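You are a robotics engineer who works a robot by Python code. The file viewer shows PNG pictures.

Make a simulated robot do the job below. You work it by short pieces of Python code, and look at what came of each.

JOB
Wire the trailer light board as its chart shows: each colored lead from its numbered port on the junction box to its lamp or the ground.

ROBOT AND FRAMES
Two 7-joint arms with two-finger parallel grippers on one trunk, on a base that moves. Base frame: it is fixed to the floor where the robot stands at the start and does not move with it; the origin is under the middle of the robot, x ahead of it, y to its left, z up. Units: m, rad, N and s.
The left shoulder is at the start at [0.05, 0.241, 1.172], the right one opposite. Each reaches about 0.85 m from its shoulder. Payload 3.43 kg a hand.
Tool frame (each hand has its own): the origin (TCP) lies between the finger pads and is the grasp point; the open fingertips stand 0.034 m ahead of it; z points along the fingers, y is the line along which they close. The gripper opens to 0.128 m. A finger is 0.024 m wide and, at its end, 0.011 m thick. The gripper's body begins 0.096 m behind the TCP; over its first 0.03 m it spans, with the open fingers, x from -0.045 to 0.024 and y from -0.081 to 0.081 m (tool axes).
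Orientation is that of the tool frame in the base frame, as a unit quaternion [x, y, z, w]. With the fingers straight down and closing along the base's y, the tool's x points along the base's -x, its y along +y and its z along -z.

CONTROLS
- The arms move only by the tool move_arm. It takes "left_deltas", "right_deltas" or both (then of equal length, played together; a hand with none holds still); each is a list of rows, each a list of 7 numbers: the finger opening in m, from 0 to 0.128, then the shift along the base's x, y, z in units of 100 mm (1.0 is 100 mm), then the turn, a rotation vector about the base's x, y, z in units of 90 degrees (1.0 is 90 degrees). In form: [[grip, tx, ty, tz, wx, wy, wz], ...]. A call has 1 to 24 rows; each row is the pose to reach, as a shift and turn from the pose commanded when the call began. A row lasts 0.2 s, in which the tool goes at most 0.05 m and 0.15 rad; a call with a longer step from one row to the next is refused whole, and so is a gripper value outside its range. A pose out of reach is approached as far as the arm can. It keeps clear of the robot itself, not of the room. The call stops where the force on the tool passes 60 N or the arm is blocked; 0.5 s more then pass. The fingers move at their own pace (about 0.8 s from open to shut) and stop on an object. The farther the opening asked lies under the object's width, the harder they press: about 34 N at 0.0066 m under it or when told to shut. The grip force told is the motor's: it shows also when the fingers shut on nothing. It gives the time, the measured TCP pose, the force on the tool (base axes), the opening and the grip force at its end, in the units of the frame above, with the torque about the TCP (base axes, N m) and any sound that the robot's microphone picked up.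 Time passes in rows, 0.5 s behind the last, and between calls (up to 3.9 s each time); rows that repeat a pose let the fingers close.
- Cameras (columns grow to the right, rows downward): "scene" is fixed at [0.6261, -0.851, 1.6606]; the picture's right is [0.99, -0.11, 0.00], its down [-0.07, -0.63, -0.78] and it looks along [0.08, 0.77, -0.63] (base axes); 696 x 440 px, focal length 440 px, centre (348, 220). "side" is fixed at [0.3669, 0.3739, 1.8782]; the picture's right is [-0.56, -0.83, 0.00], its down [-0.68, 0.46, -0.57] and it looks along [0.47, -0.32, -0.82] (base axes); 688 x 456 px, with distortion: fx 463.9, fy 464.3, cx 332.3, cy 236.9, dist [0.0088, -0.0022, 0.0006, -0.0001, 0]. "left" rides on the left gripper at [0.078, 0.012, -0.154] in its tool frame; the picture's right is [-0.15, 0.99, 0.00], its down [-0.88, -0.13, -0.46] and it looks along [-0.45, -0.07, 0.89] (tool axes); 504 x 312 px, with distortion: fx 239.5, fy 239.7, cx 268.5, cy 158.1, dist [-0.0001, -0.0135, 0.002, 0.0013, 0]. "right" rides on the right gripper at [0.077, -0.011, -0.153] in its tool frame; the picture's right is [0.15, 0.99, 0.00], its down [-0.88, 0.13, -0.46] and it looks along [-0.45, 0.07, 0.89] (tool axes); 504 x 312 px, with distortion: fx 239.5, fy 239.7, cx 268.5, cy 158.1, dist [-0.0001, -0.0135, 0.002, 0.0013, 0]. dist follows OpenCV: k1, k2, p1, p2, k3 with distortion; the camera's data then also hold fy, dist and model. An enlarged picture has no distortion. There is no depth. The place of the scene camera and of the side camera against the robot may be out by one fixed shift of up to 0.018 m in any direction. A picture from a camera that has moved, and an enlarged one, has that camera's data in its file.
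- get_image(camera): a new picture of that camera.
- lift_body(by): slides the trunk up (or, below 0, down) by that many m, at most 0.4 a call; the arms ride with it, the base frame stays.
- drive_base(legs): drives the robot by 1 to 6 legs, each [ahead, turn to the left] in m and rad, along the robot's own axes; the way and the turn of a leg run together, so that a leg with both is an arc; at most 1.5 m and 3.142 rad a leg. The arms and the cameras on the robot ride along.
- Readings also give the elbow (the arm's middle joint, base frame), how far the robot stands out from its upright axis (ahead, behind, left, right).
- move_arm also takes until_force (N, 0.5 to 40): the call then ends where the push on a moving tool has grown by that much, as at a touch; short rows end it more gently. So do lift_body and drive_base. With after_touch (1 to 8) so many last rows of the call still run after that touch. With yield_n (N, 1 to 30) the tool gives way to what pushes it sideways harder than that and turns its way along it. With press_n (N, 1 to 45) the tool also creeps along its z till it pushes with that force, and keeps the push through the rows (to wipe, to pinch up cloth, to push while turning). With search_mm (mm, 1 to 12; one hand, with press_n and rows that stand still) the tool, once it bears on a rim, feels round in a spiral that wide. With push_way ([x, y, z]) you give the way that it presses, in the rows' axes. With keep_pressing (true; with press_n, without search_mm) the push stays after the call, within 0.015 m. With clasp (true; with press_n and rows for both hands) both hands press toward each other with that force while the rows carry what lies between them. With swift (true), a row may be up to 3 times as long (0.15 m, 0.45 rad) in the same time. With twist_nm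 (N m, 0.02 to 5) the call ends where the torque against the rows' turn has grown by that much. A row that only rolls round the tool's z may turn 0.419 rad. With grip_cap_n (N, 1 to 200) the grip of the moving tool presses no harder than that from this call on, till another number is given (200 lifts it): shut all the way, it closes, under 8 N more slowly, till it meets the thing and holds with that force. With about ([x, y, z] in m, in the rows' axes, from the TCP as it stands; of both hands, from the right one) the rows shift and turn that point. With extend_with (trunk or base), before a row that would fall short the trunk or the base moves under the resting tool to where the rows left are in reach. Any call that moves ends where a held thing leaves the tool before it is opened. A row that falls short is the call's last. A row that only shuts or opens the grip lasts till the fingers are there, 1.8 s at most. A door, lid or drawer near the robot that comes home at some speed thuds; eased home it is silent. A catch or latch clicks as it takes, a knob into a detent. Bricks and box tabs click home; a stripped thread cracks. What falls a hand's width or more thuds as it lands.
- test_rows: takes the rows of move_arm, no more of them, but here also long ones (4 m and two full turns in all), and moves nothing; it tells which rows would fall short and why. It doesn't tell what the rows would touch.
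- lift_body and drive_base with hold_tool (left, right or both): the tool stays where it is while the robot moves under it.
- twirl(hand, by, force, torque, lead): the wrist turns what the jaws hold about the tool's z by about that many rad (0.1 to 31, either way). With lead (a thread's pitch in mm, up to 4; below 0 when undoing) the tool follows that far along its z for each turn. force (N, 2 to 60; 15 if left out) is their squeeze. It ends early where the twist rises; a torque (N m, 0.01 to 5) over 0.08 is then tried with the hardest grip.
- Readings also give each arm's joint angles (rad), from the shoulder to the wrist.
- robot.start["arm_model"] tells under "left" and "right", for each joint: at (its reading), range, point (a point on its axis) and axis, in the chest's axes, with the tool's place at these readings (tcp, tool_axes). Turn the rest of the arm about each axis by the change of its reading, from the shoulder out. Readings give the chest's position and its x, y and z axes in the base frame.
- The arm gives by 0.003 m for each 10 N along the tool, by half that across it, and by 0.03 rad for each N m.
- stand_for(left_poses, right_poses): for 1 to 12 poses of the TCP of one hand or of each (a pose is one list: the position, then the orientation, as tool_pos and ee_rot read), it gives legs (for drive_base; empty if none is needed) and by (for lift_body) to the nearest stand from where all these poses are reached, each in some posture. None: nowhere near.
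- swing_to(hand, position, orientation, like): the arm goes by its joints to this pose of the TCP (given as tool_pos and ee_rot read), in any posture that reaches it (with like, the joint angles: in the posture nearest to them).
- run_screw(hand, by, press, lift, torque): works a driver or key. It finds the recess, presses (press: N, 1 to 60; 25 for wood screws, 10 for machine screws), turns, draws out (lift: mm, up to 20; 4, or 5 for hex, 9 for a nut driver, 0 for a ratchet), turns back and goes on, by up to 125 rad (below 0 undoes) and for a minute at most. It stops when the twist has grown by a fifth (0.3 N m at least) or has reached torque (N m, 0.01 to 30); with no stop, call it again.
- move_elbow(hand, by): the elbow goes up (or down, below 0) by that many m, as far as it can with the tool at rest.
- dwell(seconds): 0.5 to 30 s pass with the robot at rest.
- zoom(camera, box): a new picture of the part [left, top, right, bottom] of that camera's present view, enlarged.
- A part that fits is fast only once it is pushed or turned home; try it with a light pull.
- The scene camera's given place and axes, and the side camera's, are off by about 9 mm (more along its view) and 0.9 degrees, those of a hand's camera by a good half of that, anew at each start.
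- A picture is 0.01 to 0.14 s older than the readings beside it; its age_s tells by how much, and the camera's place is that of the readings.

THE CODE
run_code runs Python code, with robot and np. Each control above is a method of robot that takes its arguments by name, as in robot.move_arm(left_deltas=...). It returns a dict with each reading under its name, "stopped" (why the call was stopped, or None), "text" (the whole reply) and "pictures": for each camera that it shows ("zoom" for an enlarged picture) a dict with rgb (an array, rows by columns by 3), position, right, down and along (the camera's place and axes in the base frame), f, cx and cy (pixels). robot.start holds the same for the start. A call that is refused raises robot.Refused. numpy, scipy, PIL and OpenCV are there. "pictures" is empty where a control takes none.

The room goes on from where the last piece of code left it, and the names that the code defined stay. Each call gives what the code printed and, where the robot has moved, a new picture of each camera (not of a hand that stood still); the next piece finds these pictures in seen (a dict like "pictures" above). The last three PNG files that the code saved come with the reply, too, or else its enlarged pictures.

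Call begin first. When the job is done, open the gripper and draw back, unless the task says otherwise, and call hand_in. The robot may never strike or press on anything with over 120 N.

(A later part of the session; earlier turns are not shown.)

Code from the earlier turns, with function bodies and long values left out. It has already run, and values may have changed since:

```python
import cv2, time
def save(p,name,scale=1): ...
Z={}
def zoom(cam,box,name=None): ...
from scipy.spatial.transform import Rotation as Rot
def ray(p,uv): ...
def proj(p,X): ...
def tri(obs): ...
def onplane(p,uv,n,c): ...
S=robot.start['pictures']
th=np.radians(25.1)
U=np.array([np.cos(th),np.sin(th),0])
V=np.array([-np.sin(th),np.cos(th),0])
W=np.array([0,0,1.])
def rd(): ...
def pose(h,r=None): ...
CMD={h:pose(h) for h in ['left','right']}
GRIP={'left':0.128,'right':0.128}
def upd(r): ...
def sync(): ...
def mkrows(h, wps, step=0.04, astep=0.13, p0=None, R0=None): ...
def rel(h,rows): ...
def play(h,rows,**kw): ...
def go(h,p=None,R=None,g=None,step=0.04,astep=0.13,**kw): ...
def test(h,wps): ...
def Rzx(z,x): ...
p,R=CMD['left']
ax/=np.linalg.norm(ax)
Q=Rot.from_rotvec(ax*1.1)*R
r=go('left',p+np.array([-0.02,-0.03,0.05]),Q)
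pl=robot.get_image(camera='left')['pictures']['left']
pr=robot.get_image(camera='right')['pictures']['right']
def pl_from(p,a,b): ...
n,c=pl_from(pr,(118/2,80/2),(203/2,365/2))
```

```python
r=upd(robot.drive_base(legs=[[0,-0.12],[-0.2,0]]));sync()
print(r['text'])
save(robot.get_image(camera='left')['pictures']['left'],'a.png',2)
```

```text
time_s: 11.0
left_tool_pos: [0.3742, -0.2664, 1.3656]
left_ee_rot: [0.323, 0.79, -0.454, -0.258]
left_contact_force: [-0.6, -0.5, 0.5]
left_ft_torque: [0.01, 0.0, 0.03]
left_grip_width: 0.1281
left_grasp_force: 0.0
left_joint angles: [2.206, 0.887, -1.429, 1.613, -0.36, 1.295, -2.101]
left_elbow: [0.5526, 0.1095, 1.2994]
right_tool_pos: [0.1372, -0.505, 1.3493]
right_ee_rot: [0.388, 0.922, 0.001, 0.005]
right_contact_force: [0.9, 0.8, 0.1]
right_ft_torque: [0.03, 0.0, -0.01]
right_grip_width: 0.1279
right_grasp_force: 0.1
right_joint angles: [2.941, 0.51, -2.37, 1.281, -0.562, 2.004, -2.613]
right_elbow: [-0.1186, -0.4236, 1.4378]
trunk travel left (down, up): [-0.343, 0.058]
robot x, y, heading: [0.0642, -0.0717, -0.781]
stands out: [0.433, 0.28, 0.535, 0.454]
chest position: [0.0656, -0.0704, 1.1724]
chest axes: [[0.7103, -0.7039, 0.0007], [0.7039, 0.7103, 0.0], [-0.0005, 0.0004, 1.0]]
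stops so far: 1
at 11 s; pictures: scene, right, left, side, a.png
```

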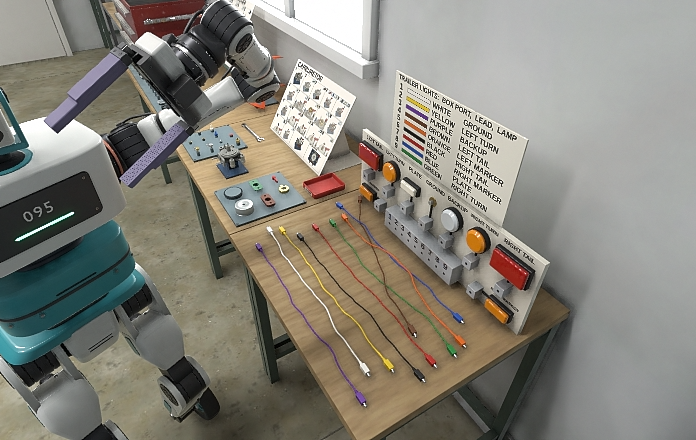

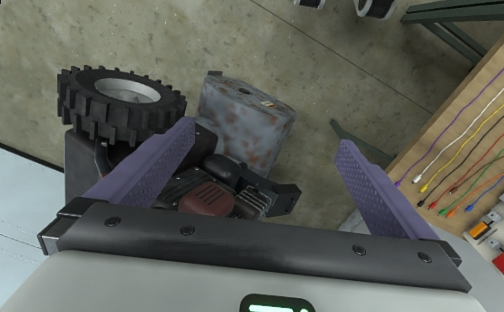

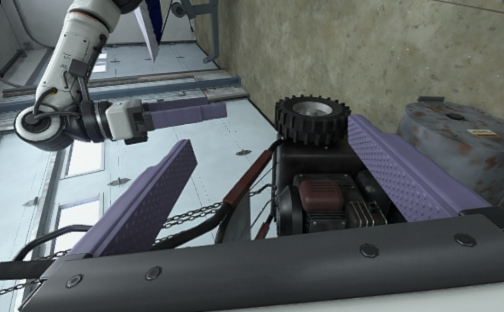

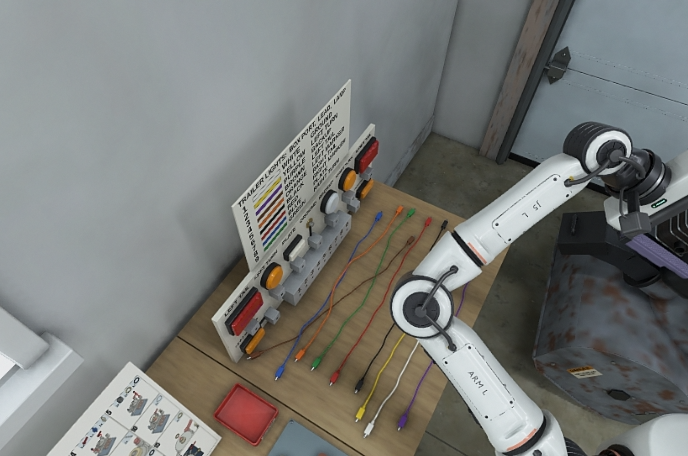

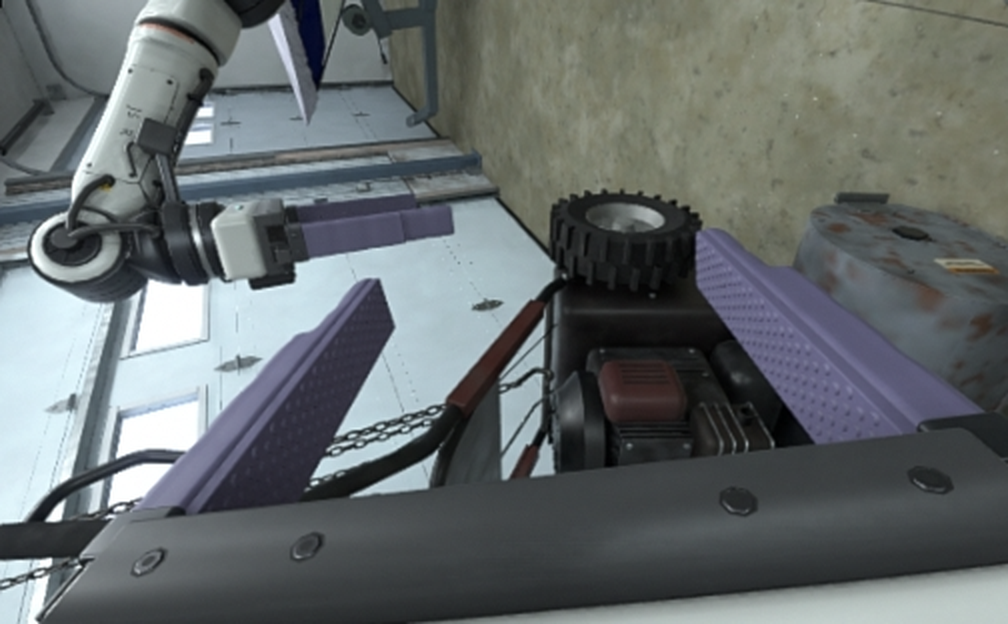

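```python
pl2=robot.get_image(camera='left')['pictures']['left']
n,c=pl_from(pl2,(0,541/2),(400/2,468/2))
for uv in [(340,135),(250,150),(170,155),(20,150)]:
    X=onplane(Z['b'],uv,n,c);print(uv,X,'u,v',round(X@U,3),round(X@V,3))
for a,b in [((515/2,160/2),(535/2,308/2)),((535/2,70/2),(553/2,205/2)),((865/2,82/2),(862/2,196/2))]:
    X,e=tri([(pl,a),(pl2,b)]);print(X,e,'u,v',round(X@U,3),round(X@V,3))
X,e=tri([(Z['b'],(150,200)),(pl2,(0,0))])
print(robot.start['pictures']['side']['rgb'].shape)
d=np.abs(seen['side']['rgb'].astype(int)-S['side']['rgb'].astype(int)).mean(2)
save(np.hstack([S['side']['rgb'][190:340,530:688],seen['side']['rgb'][190:340,530:688]]),'a.png',3)
```

```text
(340, 135) [ 0.3357 -0.7285  1.3752] u,v -0.005 -0.802
(250, 150) [ 0.3095 -0.7815  1.4842] u,v -0.051 -0.839
(170, 155) [ 0.2948 -0.7875  1.5727] u,v -0.067 -0.838
(20, 150) [ 0.2855 -0.7387  1.6883] u,v -0.055 -0.79
[ 0.0985 -0.9045  1.0637] [0.0015, 0.0015] u,v -0.295 -0.861
[-0.1927 -0.9872  0.8781] [0.0062, 0.0062] u,v -0.593 -0.812
[ 0.0594 -0.788   0.1631] [0.0015, 0.0015] u,v -0.28 -0.739
(456, 688, 3)
at 11 s; pictures: a.png
```

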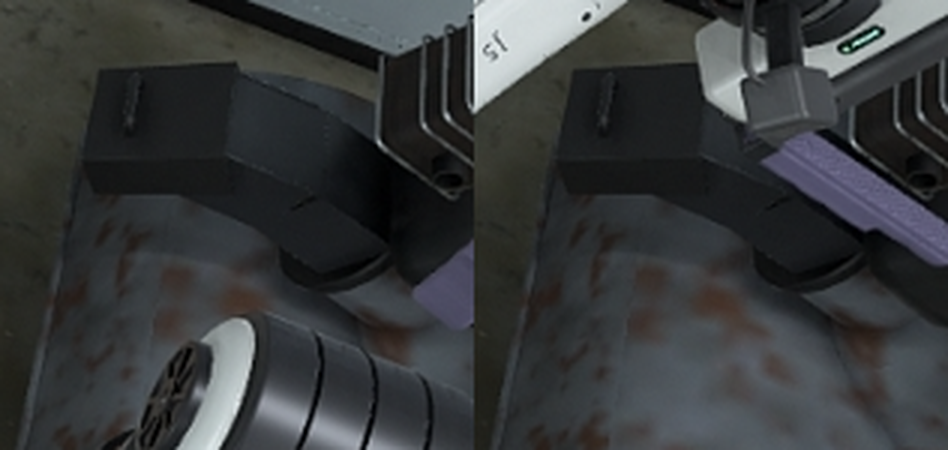

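```python
from scipy.optimize import least_squares
AM=robot.start['arm_model']
MD={}
for h in AM:
    m=AM[h];MD[h]=dict(at=np.array(m['at']),lo=np.array(m['range'])[:,0],hi=np.array(m['range'])[:,1],pt=np.array(m['point']),ax=np.array(m['axis'])/np.linalg.norm(m['axis'],axis=1)[:,None],tcp=np.array(m['tcp']),R=np.array(m['tool_axes']).T)
def rotm(a,t):
    K=np.array([[0,-a[2],a[1]],[a[2],0,-a[0]],[-a[1],a[0],0]]);return np.eye(3)+np.sin(t)*K+(1-np.cos(t))*K@K
def fk(h,q,full=False):
    m=MD[h];R=np.eye(3);t=np.zeros(3);pts=[];axs=[]
    for i in range(7):
        pts.append(R@m['pt'][i]+t);axs.append(R@m['ax'][i])
        Ri=rotm(m['ax'][i],q[i]-m['at'][i]);t=R@(m['pt'][i]-Ri@m['pt'][i])+t;R=R@Ri
    p=R@m['tcp']+t;Rt=R@m['R']
    return (p,Rt,np.array(pts),np.array(axs)) if full else (p,Rt)
def ik(h,p,Rt,q0,marg=0.05,it=60,pref=None):
    m=MD[h];q=np.clip(np.array(q0,float),m['lo']+marg,m['hi']-marg)
    for k in range(it):
        P,R,pts,axs=fk(h,q,True)
        e=np.r_[p-P,0.3*Rot.from_matrix(Rt@R.T).as_rotvec()]
        if np.linalg.norm(e)<1e-4: break
        J=np.vstack([np.cross(axs,P-pts).T,0.3*axs.T])
        w=np.ones(7)
        for _ in range(3):
            Jw=J*w;dq=w*(Jw.T@np.linalg.solve(Jw@Jw.T+1e-4*np.eye(6),e))
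            bad=((q+dq>m['hi']-marg)&(dq>0)&(q>m['hi']-marg-1e-6))|((q+dq<m['lo']+marg)&(dq<0)&(q<m['lo']+marg+1e-6))
            if not bad.any():break
            w[bad]=0
        s=np.abs(dq).max()
        if s>0.4:dq*=0.4/s
        q=np.clip(q+dq,m['lo']+marg,m['hi']-marg)
    return q,np.linalg.norm(e)
def chest(r=None):
    r=r or rd();return np.array(r['chest position']),np.array(r['chest axes']).T
cp,cR=chest()
for h in MD:
    P,R=fk(h,rd()[h+'_joint angles']);print(h,cp+cR@P,rd()[h+'_tool_pos'],cp-cp+cR.T@P+cp)
print(cR,rd()['robot x, y, heading'])
```

```text
left [ 0.3739 -0.2658  1.3663] [0.3742, -0.2664, 1.3656] [0.264  0.2362 1.3659]
right [ 0.1361 -0.5052  1.3491] [0.1372, -0.505, 1.3493] [ 0.5012 -0.0037  1.3485]
[[ 0.7103  0.7039 -0.0005]
 [-0.7039  0.7103  0.0004]
 [ 0.0007  0.      1.    ]] [0.0642, -0.0717, -0.781]
at 11 s; pictures: none, as the robot has not moved
```

```python
def toolR(d,al):
    # d: horizontal unit direction of the pin; al tilt from vertical; camera on top/front
    d=np.array(d,float);z=np.sin(al)*d-np.cos(al)*W;x=np.cos(al)*d+np.sin(al)*W
    return Rzx(z,x)
rng=np.random.default_rng(0)
def sols(h,p,Rt,n=12,marg=0.08):
    m=MD[h];out=[]
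    for i in range(n):
        q,e=ik(h,p,Rt,rng.uniform(m['lo'],m['hi'])*0.7+0.3*(m['lo']+m['hi'])/2,marg,40)
        if e<1e-3: out.append(q)
    return out
AL=np.radians(42)
E=np.eye(3)
T={'Rnear':((0.48,-0.645),(0,-1,0)),'Rfar':((0.79,-0.594),(0,-1,0)),'Lnear':((0.48,-0.11),(0,1,0)),'Lfar':((0.78,-0.06),(0,1,0)),
'p1':((0.815,-0.25,0.84),(1,0,0)),'p9':((0.815,-0.48,0.84),(1,0,0)),'LT':((0.84,-0.09,0.91),(1,0,0)),'RT':((0.84,-0.64,0.91),(1,0,0))}
t0=time.time()
for (u0,v0,zc) in [(0.19,-0.26,1.17),(0.19,-0.30,1.10),(0.17,-0.2,1.10)]:
    print(u0,v0,zc)
    for h in ['right','left']:
        s=''
        for k,(pp,d) in T.items():
            pp=np.array(list(pp)+[0.806])[:3];Rt=toolR(d,AL).as_matrix();tcp=pp-0.03*Rt[:,2]-np.array([u0,v0,zc])
            so=sols(h,tcp,Rt,8);s+=f' {k}:{len(so)}'
        print('  ',h,s)
print(time.time()-t0)
```

```text
0.19 -0.26 1.17
   right  Rnear:3 Rfar:1 Lnear:5 Lfar:0 p1:1 p9:5 LT:0 RT:7
   left  Rnear:0 Rfar:0 Lnear:2 Lfar:4 p1:5 p9:0 LT:4 RT:0
0.19 -0.3 1.1
   right  Rnear:0 Rfar:3 Lnear:4 Lfar:0 p1:1 p9:4 LT:0 RT:8
   left  Rnear:2 Rfar:0 Lnear:0 Lfar:2 p1:4 p9:0 LT:8 RT:0
0.17 -0.2 1.1
   right  Rnear:6 Rfar:4 Lnear:3 Lfar:4 p1:5 p9:7 LT:4 RT:8
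   left  Rnear:0 Rfar:0 Lnear:1 Lfar:0 p1:2 p9:0 LT:6 RT:0
13.921802759170532
at 11 s; pictures: none, as the robot has not moved
```

```python
zoom('scene',[0,230,300,440],'a');zoom('right',[270,0,504,110],'b');zoom('scene',[170,180,320,400],'c')
```

```text
at 11 s; pictures: a.png, b.png, c.png
```

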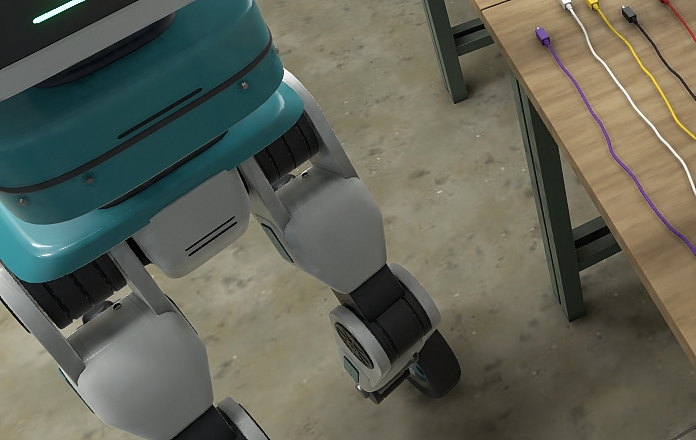

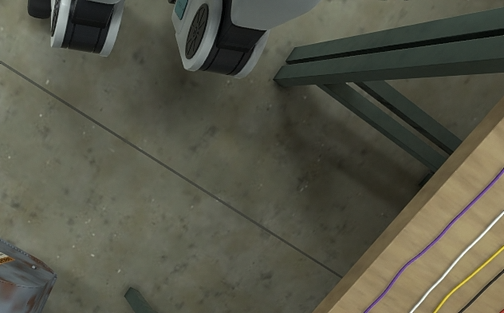

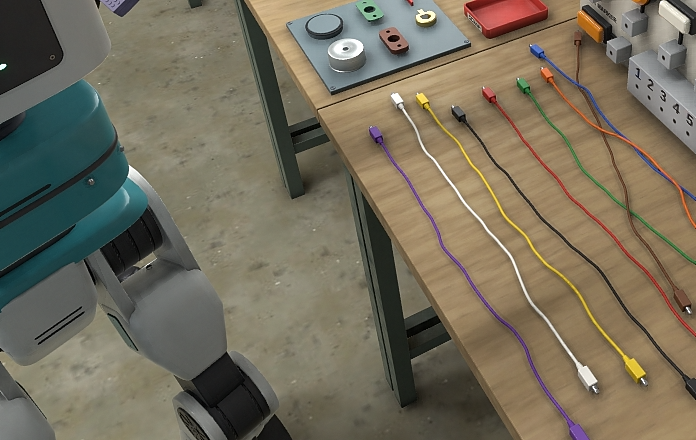

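```python
cp,cR=chest()
X,e=tri([(Z['a'],(354,345)),(Z['b'],(196,33))]);print('knee hub inner',X,e,cR.T@(X-cp))
X,e=tri([(Z['a'],(571,320)),(Z['b'],(274,80))]);print('leg foot',X,e,X@U,X@V)
X=onplane(Z['a'],(571,320),W,0);print(X@U,X@V)
X=onplane(Z['a'],(440,392),W,0.02);print('wheel',cR.T@(X-cp))
X=onplane(Z['a'],(440,318),W,0.33);print('knee outer',cR.T@(X-cp))
# waist front: centre of slot lies in the robot's mid plane
n=cR[:,1];X=onplane(Z['a'],(160,113),n,n@cp);print('waist',cR.T@(X-cp),X[2])
X=onplane(Z['a'],(210,238),n,n@cp);print('pelvis',cR.T@(X-cp),X[2])
X=onplane(seen['scene'],(43,228),n,n@cp);print('chest',cR.T@(X-cp),X[2])
```

```text
knee hub inner [ 0.1864 -0.1198  0.4626] [0.009, 0.009] [ 0.1201  0.05   -0.7099]
leg foot [0.4365 0.1193 0.0757] [0.0075, 0.0075] 0.4458413858770689 -0.07714775321704265
0.45115566560395826 -0.03771436785128234
wheel [ 0.0215  0.1596 -1.1524]
knee outer [ 0.0998  0.1743 -0.8425]
waist [-0.0138 -0.     -0.2994] 0.8730122432136471
pelvis [-0.155  -0.     -0.6635] 0.5087596324550336
chest [-0.0287  0.     -0.1313] 1.041087385895139
at 11 s; pictures: none, as the robot has not moved
```

```python
cp,cR=chest()
Rd=Rot.from_matrix(cR)*Rot.from_quat([0,1,0,0])
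go('left',cp+cR@np.array([0.34,0.2,0.14]),Rd)
go('right',cp+cR@np.array([0.34,-0.15,0.12]),Rd)
print(rd()['stands out'],rd()['right_elbow'])
x,y,hd=rd()['robot x, y, heading']
tgt=0.16*U-0.235*V;d=tgt[:2]-np.array([x,y]);ang=np.arctan2(d[1],d[0]);print(ang,np.linalg.norm(d))
for h in ['right']:
    for nm in ['_tool_pos','_elbow']:
        loc=cR.T@(np.array(rd()[h+nm])-cp)
        Pw=tgt+Rot.from_euler('z',ang).apply(loc);print(nm,Pw@U,Pw@V)
```

```text
[0.387, 0.28, 0.475, 0.444] [-0.0838, -0.4455, 1.4329]
-0.3868117447652461 0.1951999270354419
_tool_pos 0.2791133864437953 -0.5863390180218901
_elbow -0.0056369928208278965 -0.603296881671031
at 14 s; pictures: scene, right, left, side
```

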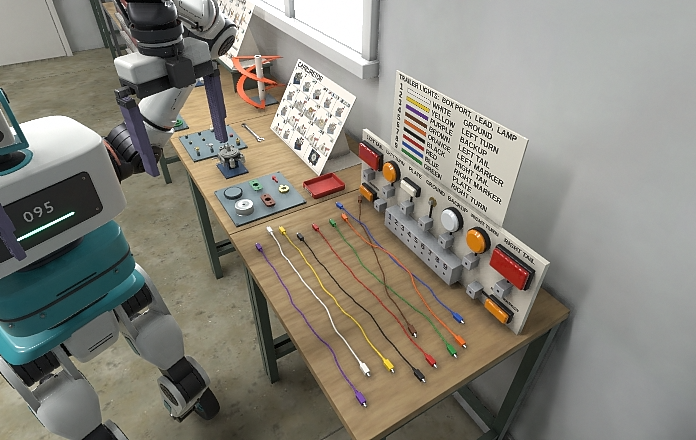

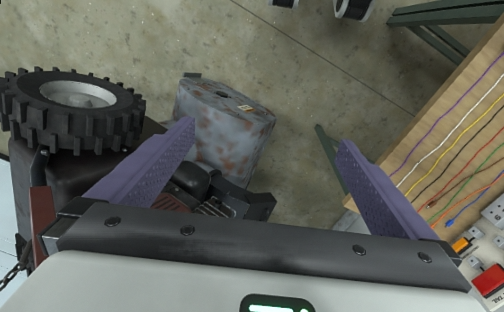

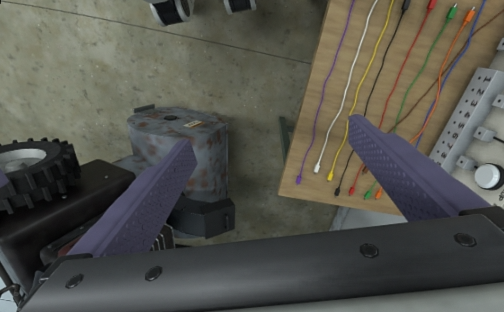

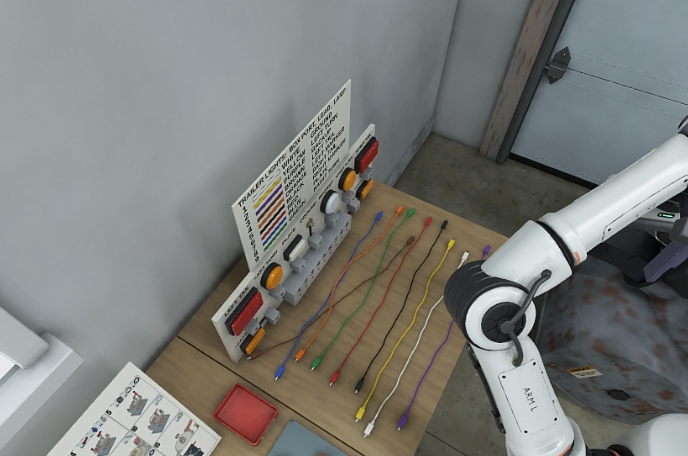

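```python
r=upd(robot.drive_base(legs=[[0,float(ang-hd)],[float(np.linalg.norm(d)),0],[0,float(th-ang)]]));sync()
print(r['text']);cp,cR=chest();print(cp@U,cp@V)
```

```text
time_s: 19.4
left_tool_pos: [0.4674, 0.1794, 1.3129]
left_ee_rot: [-0.214, 0.977, 0.0, 0.002]
left_contact_force: [-0.5, 0.7, -0.7]
left_ft_torque: [0.01, -0.01, -0.02]
left_grip_width: 0.1281
left_grasp_force: 0.1
left_joint angles: [2.681, 0.62, -1.861, 1.487, -0.693, 2.014, -2.204]
left_elbow: [0.2297, 0.2952, 1.4072]
right_tool_pos: [0.6152, -0.1376, 1.2904]
right_ee_rot: [-0.215, 0.977, 0.001, -0.001]
right_contact_force: [-0.6, -0.6, 1.5]
right_ft_torque: [0.01, 0.02, -0.02]
right_grip_width: 0.1279
right_grasp_force: 0.2
right_joint angles: [2.775, 0.489, -2.039, 1.536, -0.564, 1.833, -2.215]
right_elbow: [0.5452, -0.4161, 1.4332]
trunk travel left (down, up): [-0.343, 0.058]
robot x, y, heading: [0.2421, -0.1455, 0.432]
stands out: [0.388, 0.28, 0.476, 0.444]
chest position: [0.2438, -0.1443, 1.1723]
chest axes: [[0.9074, 0.4203, 0.0], [-0.4203, 0.9074, 0.0002], [0.0001, -0.0002, 1.0]]
stops so far: 1
0.15956569649675603 -0.23409339696263357
at 19 s; pictures: scene, right, left, side
```

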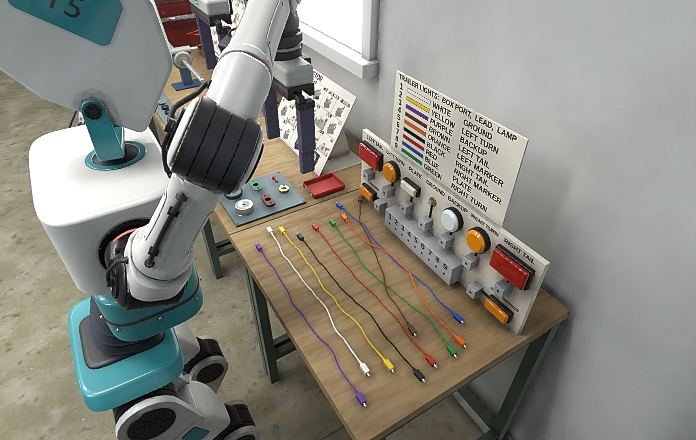

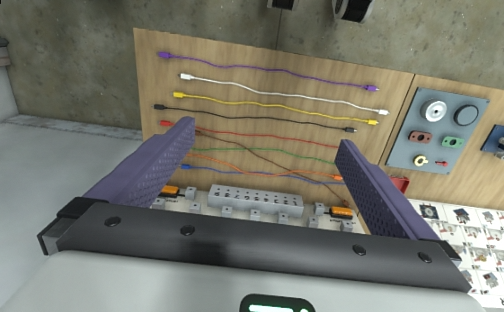

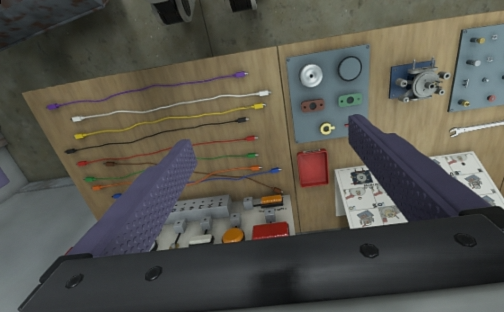

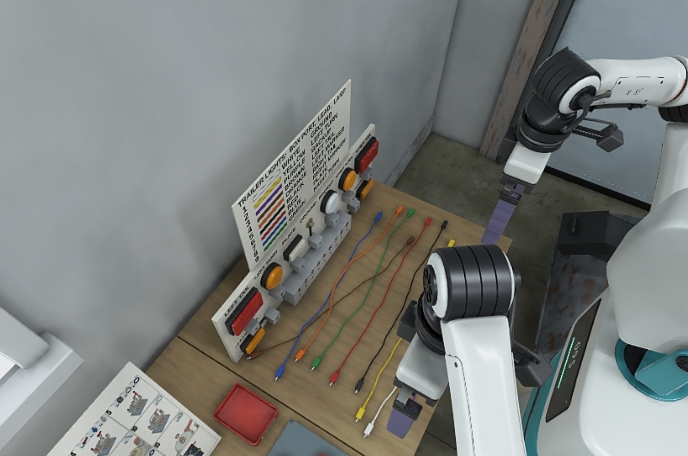

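```python
M=np.stack([U,V,W],1); RM=Rot.from_matrix(M)
def w(u,v=None,z=None):
    return M@np.array(u if v is None else [u,v,z],float)
def t(X): return np.array(X)@M
def TR(yaw,al):  # degrees; yaw 0 = toward the board, + = left
    y=np.radians(yaw);return RM*toolR((np.cos(y),np.sin(y),0),np.radians(al))
def st(h='right',r=None):
    r=r or rd();p,R=pose(h,r)
    print(h,'t=%.0f'%r['time_s'],'tcp',t(p),'F',t(r[h+'_contact_force']).round(1),'T',t(r[h+'_ft_torque']).round(2),'w',r[h+'_grip_width'],'gf',r[h+'_grasp_force'],'q',r[h+'_joint angles'],'elb',t(r[h+'_elbow']).round(3),'zc',r['chest position'][2])
p,R=CMD['right']
wps=[(w(0.52,-0.40,1.25),Rot.from_rotvec(-W*np.pi/2)*R),(w(0.52,-0.40,1.22),TR(0,0)),(w(0.60,-0.40,1.12),TR(0,42)),(w(0.62,-0.38,1.05),TR(0,70))]
print(test('right',wps))
play('right',mkrows('right',[(a,b,0.128) for a,b in wps]));st()
```

```text
right hand would fall short: row 4 (row 4: joint 4 at its end (1 is at the shoulder); short by 0.037 m and 0.349 rad; the last pose is in reach with the trunk moved by 0.05 m; with extend_with the robot looks for a place from which the rows are in reach)
right t=27 tcp [ 0.609  -0.3896  1.0829] F [-0.5  0.9 -0.8] T [-0.   -0.01  0.02] w 0.1279 gf 0.0 q [2.405, 0.675, -2.187, 2.513, -2.234, 1.272, 1.974] elb [ 0.386 -0.656  1.348] zc 1.172
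at 27 s; pictures: scene, right, side
```

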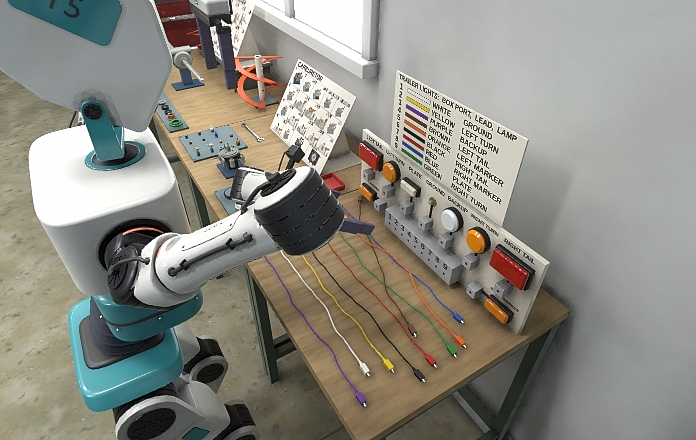

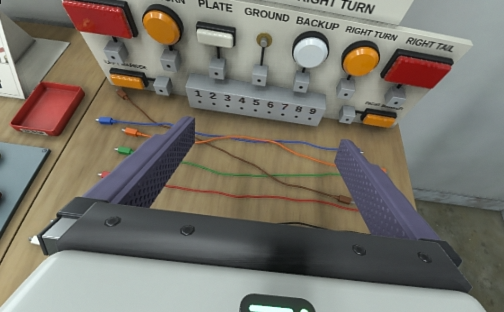

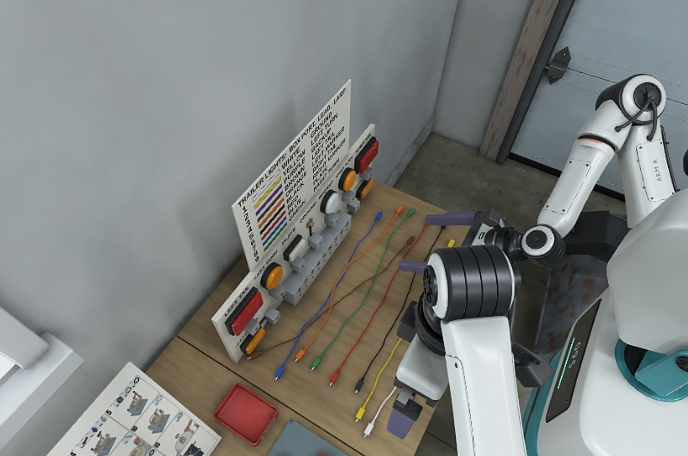

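```python
sync()
def path(h,wps,g=None,step=0.04,astep=0.13,check=True,**kw):
    g=GRIP[h] if g is None else g
    if check:
        s=test(h,wps)
        if 'every row' not in s: raise RuntimeError(s)
    return play(h,mkrows(h,[(a,b,g) for a,b in wps],step,astep),**kw)
def hires(cam,k=2,box=None):
    # mosaic of zoom tiles -> one pinhole picture
    Wd,Ht={'left':(504,312),'right':(504,312),'scene':(696,440),'side':(688,456)}[cam]
    box=box or [0,0,Wd,Ht]
    tw,thh=Wd/k,Ht/k
    nx=int(np.ceil((box[2]-box[0])/(tw*0.94)-0.07));ny=int(np.ceil((box[3]-box[1])/(thh*0.94)-0.07))
    xs=np.linspace(box[0],max(box[0],box[2]-tw),nx);ys=np.linspace(box[1],max(box[1],box[3]-thh),ny)
    tiles=[zoom(cam,[x,y,int(x)+int(tw),int(y)+int(thh)]) for y in ys for x in xs]
    f=np.mean([p['f'] for p in tiles])
    ex=np.array([[-p['cx']/p['f'],-p['cy']/p['f'],(p['rgb'].shape[1]-1-p['cx'])/p['f'],(p['rgb'].shape[0]-1-p['cy'])/p['f']] for p in tiles])
    cx,cy=-ex[:,0].min()*f,-ex[:,1].min()*f;Wo,Ho=int(ex[:,2].max()*f+cx)+1,int(ex[:,3].max()*f+cy)+1
    out=np.zeros((Ho,Wo,3),np.uint8)
    for p in tiles:
        s=f/p['f'];A=np.array([[s,0,cx-s*p['cx']],[0,s,cy-s*p['cy']]])
        im=cv2.warpAffine(p['rgb'],A,(Wo,Ho),flags=cv2.INTER_CUBIC,borderMode=cv2.BORDER_REPLICATE);mk=cv2.warpAffine(np.ones(p['rgb'].shape[:2],np.uint8),A,(Wo,Ho),flags=cv2.INTER_NEAREST)
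        out[mk>0]=im[mk>0]
    o=dict(tiles[0]);o.update(rgb=out,f=f,cx=cx,cy=cy,cam=cam)
    if cam in('left','right'): o['tool']=pose(cam)
    o['tiles']=[(p['f'],p['cx'],p['cy'],p['position'],p['along']) for p in tiles]
    return o
path('right',[(w(0.68,-0.38,0.98),TR(0,50)),(w(0.74,-0.37,0.90),TR(0,65))]);st()
t0=time.time();H=hires('right',3,[0,0,504,200]);print(time.time()-t0,H['rgb'].shape);print(H['tiles'])
save(H,'a.png')
```

```text
Traceback (most recent call last):
  File "code23", line 28, in <module>
    path('right',[(w(0.68,-0.38,0.98),TR(0,50)),(w(0.74,-0.37,0.90),TR(0,65))]);st()
    ~~~~^^^^^^^^^^^^^^^^^^^^^^^^^^^^^^^^^^^^^^^^^^^^^^^^^^^^^^^^^^^^^^^^^^^^^^^
  File "code23", line 6, in path
    if 'every row' not in s: raise RuntimeError(s)
                             ^^^^^^^^^^^^^^^^^^^^^
RuntimeError: right hand would fall short: row 2 (row 2: joint 3, 5 at its end (1 is at the shoulder); short by 0.009 m and 0.035 rad; another posture of the arm reaches the last pose; with extend_with the robot looks for a place from which the rows are in reach)
at 27 s; pictures: scene, side
```

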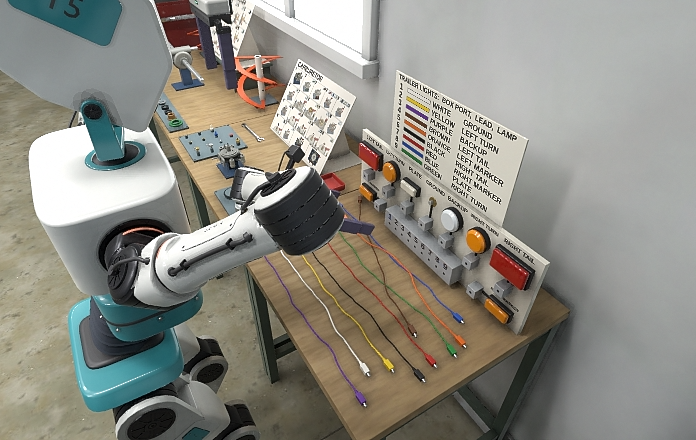

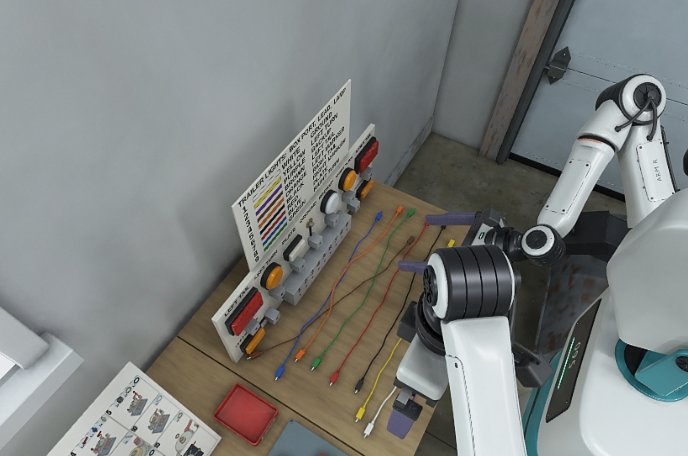

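```python
def tochest(p,R,dz=0):
    cp,cR=chest();return cR.T@(p-cp-W*dz),cR.T@R.as_matrix()
def show(h,p,R,n=30,dz=0):
    cp,cR=chest();so=sols(h,*tochest(p,R,dz),n,0.05);L=[]
    for q in so:
        el=t(cp+W*dz+cR@fk(h,q,True)[2][3]);mg=np.minimum(q-MD[h]['lo'],MD[h]['hi']-q).min();L.append((q[4]>0,q[5]>0,el[2],q,el,mg))
    L.sort(key=lambda a:a[:3])
    for a in L: print('   ',a[3].round(2),'elb',a[4].round(2),'mg %.2f'%a[5])
def gp(pp,yaw,al):
    R=TR(yaw,al);return w(pp)-0.03*R.as_matrix()[:,2],R
for k,(pp,y) in {'p5':((0.815,-0.365,0.84),0),'Rmid':((0.65,-0.6,0.806),-90),'Lmid':((0.65,-0.09,0.806),90)}.items():
    print(k);show('right',*gp(pp,y,42),24)
```

```text
p5
    [ 0.55  0.03 -0.4   1.56 -0.04 -1.37 -2.74] elb [ 0.39 -0.48  0.92] mg 0.26
    [ 0.86  0.41 -0.98  1.56 -2.8   1.3   0.9 ] elb [ 0.44 -0.58  0.99] mg 0.06
    [ 1.32  0.52 -1.65  1.56 -2.51  1.09  1.32] elb [ 0.48 -0.61  1.1 ] mg 0.35
    [ 1.85  0.26 -2.45  1.56 -2.28  0.69  1.85] elb [ 0.5  -0.54  1.24] mg 0.12
    [ 1.88  0.21 -2.52  1.56 -2.27  0.65  1.92] elb [ 0.5  -0.53  1.25] mg 0.05
    [ 0.61  0.15 -0.54  1.56  0.07 -1.37 -2.61] elb [ 0.4  -0.51  0.93] mg 0.40
    [ 0.81  0.38 -0.91  1.56  0.3  -1.31 -2.29] elb [ 0.43 -0.58  0.98] mg 0.69
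    [ 0.96  0.46 -1.13  1.56  0.42 -1.26 -2.14] elb [ 0.45 -0.6   1.01] mg 0.75
    [ 1.21  0.52 -1.5   1.56  0.57 -1.14 -1.91] elb [ 0.47 -0.61  1.08] mg 0.86
    [ 1.59  0.45 -2.03  1.56  0.76 -0.93 -1.59] elb [ 0.49 -0.6   1.17] mg 0.54
    [ 1.78  0.33 -2.33  1.56  0.84 -0.76 -1.38] elb [ 0.5  -0.56  1.22] mg 0.23
    [ 1.88  0.22 -2.51  1.56  0.87 -0.65 -1.23] elb [ 0.5  -0.53  1.25] mg 0.05
    [ 1.88  0.21 -2.52  1.56  0.87 -0.65 -1.23] elb [ 0.5  -0.53  1.25] mg 0.05
    [ 0.47 -0.33 -0.02  1.56  2.81  1.3   0.02] elb [ 0.36 -0.38  0.92] mg 0.05
    [ 0.47 -0.33 -0.02  1.56  2.81  1.3   0.02] elb [ 0.36 -0.38  0.92] mg 0.05
    [ 0.47 -0.35  0.01  1.56  2.79  1.29 -0.01] elb [ 0.36 -0.37  0.92] mg 0.05
    [ 0.47 -0.35  0.01  1.56  2.79  1.29 -0.01] elb [ 0.36 -0.37  0.92] mg 0.05
Rmid
    [ 0.49 -0.33  0.2   1.49 -1.13 -1.71 -1.93] elb [ 0.36 -0.38  0.92] mg 0.07
    [ 1.33  0.61 -1.75  1.49 -2.18  1.84  2.51] elb [ 0.47 -0.64  1.1 ] mg 0.17
    [ 1.48  0.57 -1.98  1.49 -2.03  1.72  2.58] elb [ 0.48 -0.63  1.14] mg 0.28
    [ 1.16  0.61 -1.5   1.49  0.78 -1.95 -0.72] elb [ 0.45 -0.64  1.07] mg 0.06
    [ 1.19  0.61 -1.54  1.49  0.81 -1.93 -0.71] elb [ 0.45 -0.64  1.07] mg 0.07
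    [ 1.22  0.61 -1.59  1.49  0.84 -1.91 -0.69] elb [ 0.46 -0.64  1.08] mg 0.09
    [ 1.27  0.61 -1.67  1.49  0.9  -1.88 -0.66] elb [ 0.46 -0.64  1.09] mg 0.13
    [ 1.29  0.61 -1.7   1.49  0.93 -1.86 -0.64] elb [ 0.46 -0.64  1.1 ] mg 0.14
    [ 1.52  0.55 -2.04  1.49  1.16 -1.69 -0.54] elb [ 0.48 -0.62  1.15] mg 0.32
    [ 0.49 -0.33  0.2   1.49  2.01  1.71  1.22] elb [ 0.36 -0.38  0.92] mg 0.08
    [ 0.49 -0.33  0.2   1.49  2.    1.71  1.21] elb [ 0.36 -0.38  0.92] mg 0.07
    [ 0.49 -0.34  0.22  1.49  1.99  1.69  1.21] elb [ 0.36 -0.38  0.92] mg 0.06
    [ 0.49 -0.35  0.22  1.49  1.99  1.69  1.21] elb [ 0.36 -0.37  0.92] mg 0.05
Lmid
    [ 0.57 -0.26 -0.36  1.26 -2.5   1.53 -1.04] elb [ 0.39 -0.39  0.93] mg 0.15
    [ 0.82  0.08 -0.94  1.26 -1.96  1.19 -0.78] elb [ 0.44 -0.48  0.97] mg 0.48
    [ 0.87  0.11 -1.03  1.26 -1.89  1.13 -0.75] elb [ 0.45 -0.49  0.98] mg 0.51
    [ 0.92  0.14 -1.12  1.26 -1.82  1.07 -0.73] elb [ 0.46 -0.5   0.99] mg 0.54
    [ 0.54 -0.35 -0.24  1.26  0.51 -1.58  2.01] elb [ 0.37 -0.37  0.93] mg 0.05
    [ 0.54 -0.35 -0.23  1.26  0.51 -1.59  2.01] elb [ 0.37 -0.37  0.93] mg 0.05
    [ 0.73 -0.   -0.77  1.26  1.03 -1.3   2.31] elb [ 0.43 -0.46  0.95] mg 0.40
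    [ 1.01  0.17 -1.26  1.26  1.44 -0.98  2.43] elb [ 0.47 -0.51  1.01] mg 0.57
    [ 1.03  0.18 -1.28  1.26  1.46 -0.96  2.43] elb [ 0.47 -0.51  1.02] mg 0.57
    [ 1.48  0.14 -2.    1.26  2.24 -0.52  2.24] elb [ 0.52 -0.5   1.13] mg 0.54
    [ 1.63  0.04 -2.28  1.26  2.81 -0.41  1.89] elb [ 0.52 -0.47  1.18] mg 0.05
    [ 1.74 -0.07 -2.49  1.26  0.25  0.4  -1.65] elb [ 0.52 -0.44  1.21] mg 0.07
    [ 1.75 -0.08 -2.51  1.26  0.31  0.4  -1.69] elb [ 0.51 -0.44  1.21] mg 0.05
    [ 1.75 -0.08 -2.52  1.26  0.31  0.4  -1.69] elb [ 0.51 -0.44  1.21] mg 0.05
at 27 s; pictures: none, as the robot has not moved
```

```python
path('right',[(w(0.72,-0.38,0.96),TR(0,45))]);st()
r=upd(robot.move_elbow(hand='right',by=-0.12));st()
path('right',[(w(0.75,-0.37,0.90),TR(0,58))]);st()
t0=time.time();H=hires('right',3,[0,0,504,200]);print(time.time()-t0,H['rgb'].shape);print(H['tiles'])
save(H,'a.png')
```

```text
right t=29 tcp [ 0.7208 -0.3821  0.9613] F [-1.2 -0.1  0.3] T [-0.05  0.02  0.  ] w 0.1279 gf 0.1 q [1.969, 0.574, -2.189, 2.011, -2.311, 1.045, 1.747] elb [ 0.461 -0.631  1.267] zc 1.172
right t=30 tcp [ 0.7209 -0.382   0.9614] F [ 0.1 -0.2  0.7] T [0.02 0.04 0.  ] w 0.1279 gf 0.1 q [1.489, 0.71, -1.625, 2.011, -2.449, 1.335, 1.428] elb [ 0.454 -0.664  1.151] zc 1.1727
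right t=31 tcp [ 0.7503 -0.372   0.9004] F [-0.3 -0.1  0.9] T [-0.02 -0.02 -0.02] w 0.1279 gf 0.1 q [1.567, 0.579, -2.049, 1.913, -2.866, 1.175, 1.873] elb [ 0.478 -0.63   1.161] zc 1.1706
5.371790170669556 (616, 1534, 3)
[(657.4, 780.6, 461.5, array([ 0.751 , -0.0466,  1.0488]), array([ 0.4922,  0.1612, -0.8554])), (701.3, 468.2, 470.9, array([ 0.751 , -0.0466,  1.0488]), array([ 0.4922,  0.1612, -0.8554])), (709.1, 134.4, 472.6, array([ 0.751 , -0.0466,  1.0488]), array([ 0.4922,  0.1612, -0.8554])), (684.0, -190.7, 467.3, array([ 0.751 , -0.0466,  1.0488]), array([ 0.4922,  0.1612, -0.8554])), (681.8, 790.3, 187.9, array([ 0.751 , -0.0466,  1.0488]), array([ 0.4922,  0.1612, -0.8554])), (713.7, 469.5, 187.1, array([ 0.751 , -0.0466,  1.0488]), array([ 0.4922,  0.1612, -0.8554])), (717.5, 133.6, 186.8, array([ 0.751 , -0.0466,  1.0488]), array([ 0.4922,  0.1612, -0.8554])), (705.8, -198.8, 188.0, array([ 0.751 , -0.0466,  1.0488]), array([ 0.4922,  0.1612, -0.8554]))]
at 31 s; pictures: scene, right, side, a.png
```

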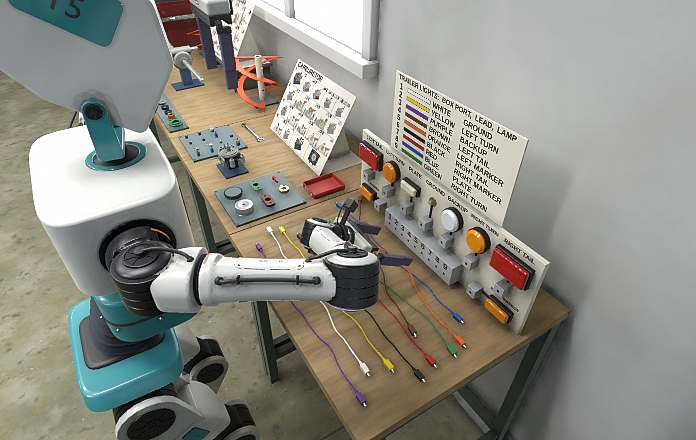

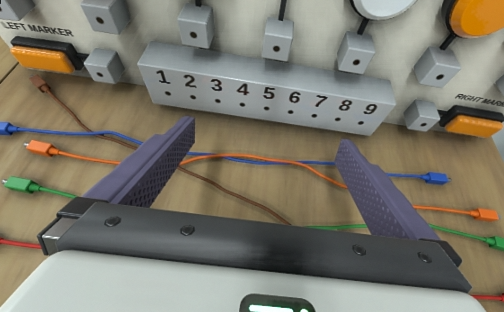

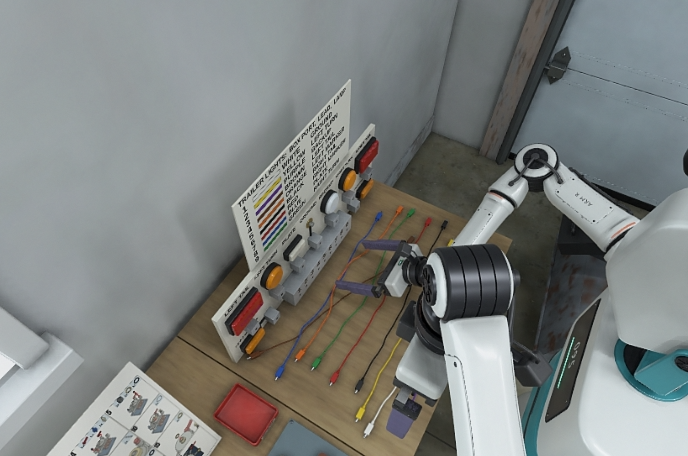

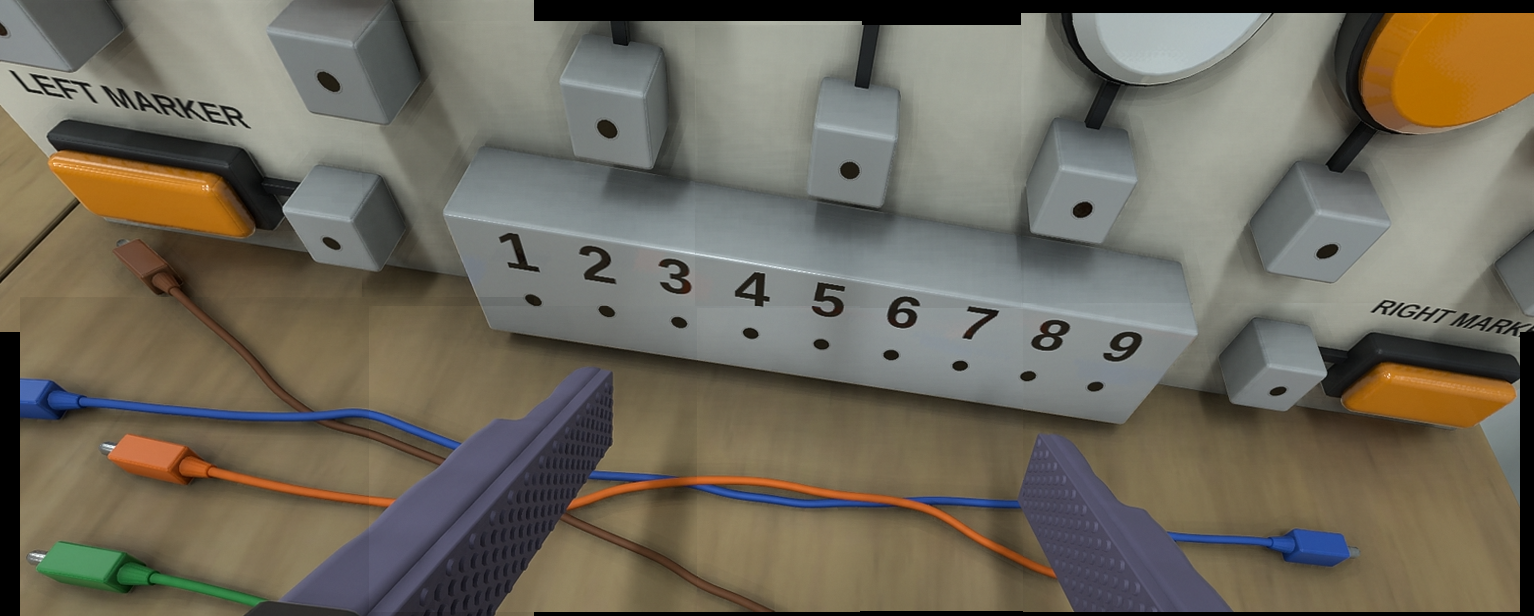

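```python
VIEWS=[H]
def rollz(R,a): return R*Rot.from_rotvec([0,0,np.radians(a)])
cands=[(w(0.74,-0.28,0.93),TR(20,50)),(w(0.73,-0.20,0.96),TR(25,55)),(w(0.74,-0.22,0.98),rollz(TR(0,50),-15)),(w(0.72,-0.33,1.0),rollz(TR(5,55),20)),
(w(0.77,-0.38,0.93),TR(-25,42)),(w(0.76,-0.50,0.97),TR(-15,52)),(w(0.75,-0.56,0.97),TR(10,55)),(w(0.74,-0.46,0.93),TR(35,48)),(w(0.78,-0.37,0.90),TR(0,42))]
print(test('right',cands))
for a,b in cands:
    try: path('right',[(a,b)])
    except RuntimeError as e: print(e);continue
    st();VIEWS.append(hires('right',3,[0,0,504,200]))
print(len(VIEWS))
save(np.vstack([cv2.resize(v['rgb'],(760,305)) for v in VIEWS[1:5]]),'a.png');save(np.vstack([cv2.resize(v['rgb'],(760,305)) for v in VIEWS[5:]]),'b.png')
```

```text
every row is in reach
right t=33 tcp [ 0.7412 -0.2786  0.9309] F [-0.1  0.2 -0.2] T [-0.02  0.02  0.02] w 0.1279 gf 0.0 q [1.728, 0.471, -2.049, 1.862, -2.55, 0.873, 1.578] elb [ 0.489 -0.602  1.208] zc 1.171
right t=34 tcp [ 0.7308 -0.1987  0.9619] F [ 0.2 -0.3 -0.4] T [ 0.02  0.04 -0.04] w 0.1279 gf 0.0 q [1.709, 0.316, -1.965, 1.822, -2.595, 0.929, 1.595] elb [ 0.507 -0.555  1.203] zc 1.1725
right t=35 tcp [ 0.7405 -0.2186  0.9815] F [-0.4  0.4  0.1] T [-0.01 -0.02 -0.02] w 0.1279 gf 0.0 q [1.808, 0.122, -1.957, 1.677, -2.283, 1.258, 1.534] elb [ 0.51  -0.499  1.239] zc 1.173
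right t=37 tcp [ 0.7217 -0.3299  1.0011] F [ 0.4 -0.7  0.4] T [-0.01  0.    0.02] w 0.1279 gf 0.0 q [1.772, 0.586, -1.904, 2.066, -2.532, 1.237, 2.033] elb [ 0.473 -0.633  1.222] zc 1.1697
right t=38 tcp [ 0.7714 -0.3801  0.9324] F [0.6 0.1 0.2] T [ 0.01 -0.05  0.06] w 0.1279 gf 0.1 q [1.7, 0.365, -1.944, 1.597, -2.203, 1.361, 1.831] elb [ 0.502 -0.57   1.2  ] zc 1.1699
right t=39 tcp [ 0.7623 -0.4982  0.9714] F [ 0.  -0.1  0.1] T [ 0.02  0.01 -0.02] w 0.1279 gf 0.0 q [1.841, 0.806, -2.086, 1.939, -2.485, 1.161, 1.723] elb [ 0.428 -0.688  1.222] zc 1.1697
right t=41 tcp [ 0.7511 -0.5591  0.971 ] F [-0.3  0.  -0.1] T [ 0.   -0.01 -0.01] w 0.1279 gf 0.1 q [1.873, 1.22, -2.128, 1.944, -2.435, 0.562, 1.096] elb [ 0.327 -0.762  1.194] zc 1.1669
right t=42 tcp [ 0.7422 -0.46    0.9323] F [-0.4  0.1 -0.4] T [0.01 0.   0.  ] w 0.1279 gf 0.0 q [1.834, 1.03, -2.15, 1.82, -1.784, 0.377, 0.328] elb [ 0.379 -0.733  1.199] zc 1.1631
right t=43 tcp [ 0.7812 -0.3682  0.9008] F [-0.7  0.3 -0.7] T [-0.01 -0.06 -0.01] w 0.1279 gf 0.1 q [1.595, 0.534, -1.89, 1.669, -2.342, 1.049, 1.454] elb [ 0.485 -0.617  1.171] zc 1.1689
10
at 43 s; pictures: scene, right, side, a.png, b.png
```

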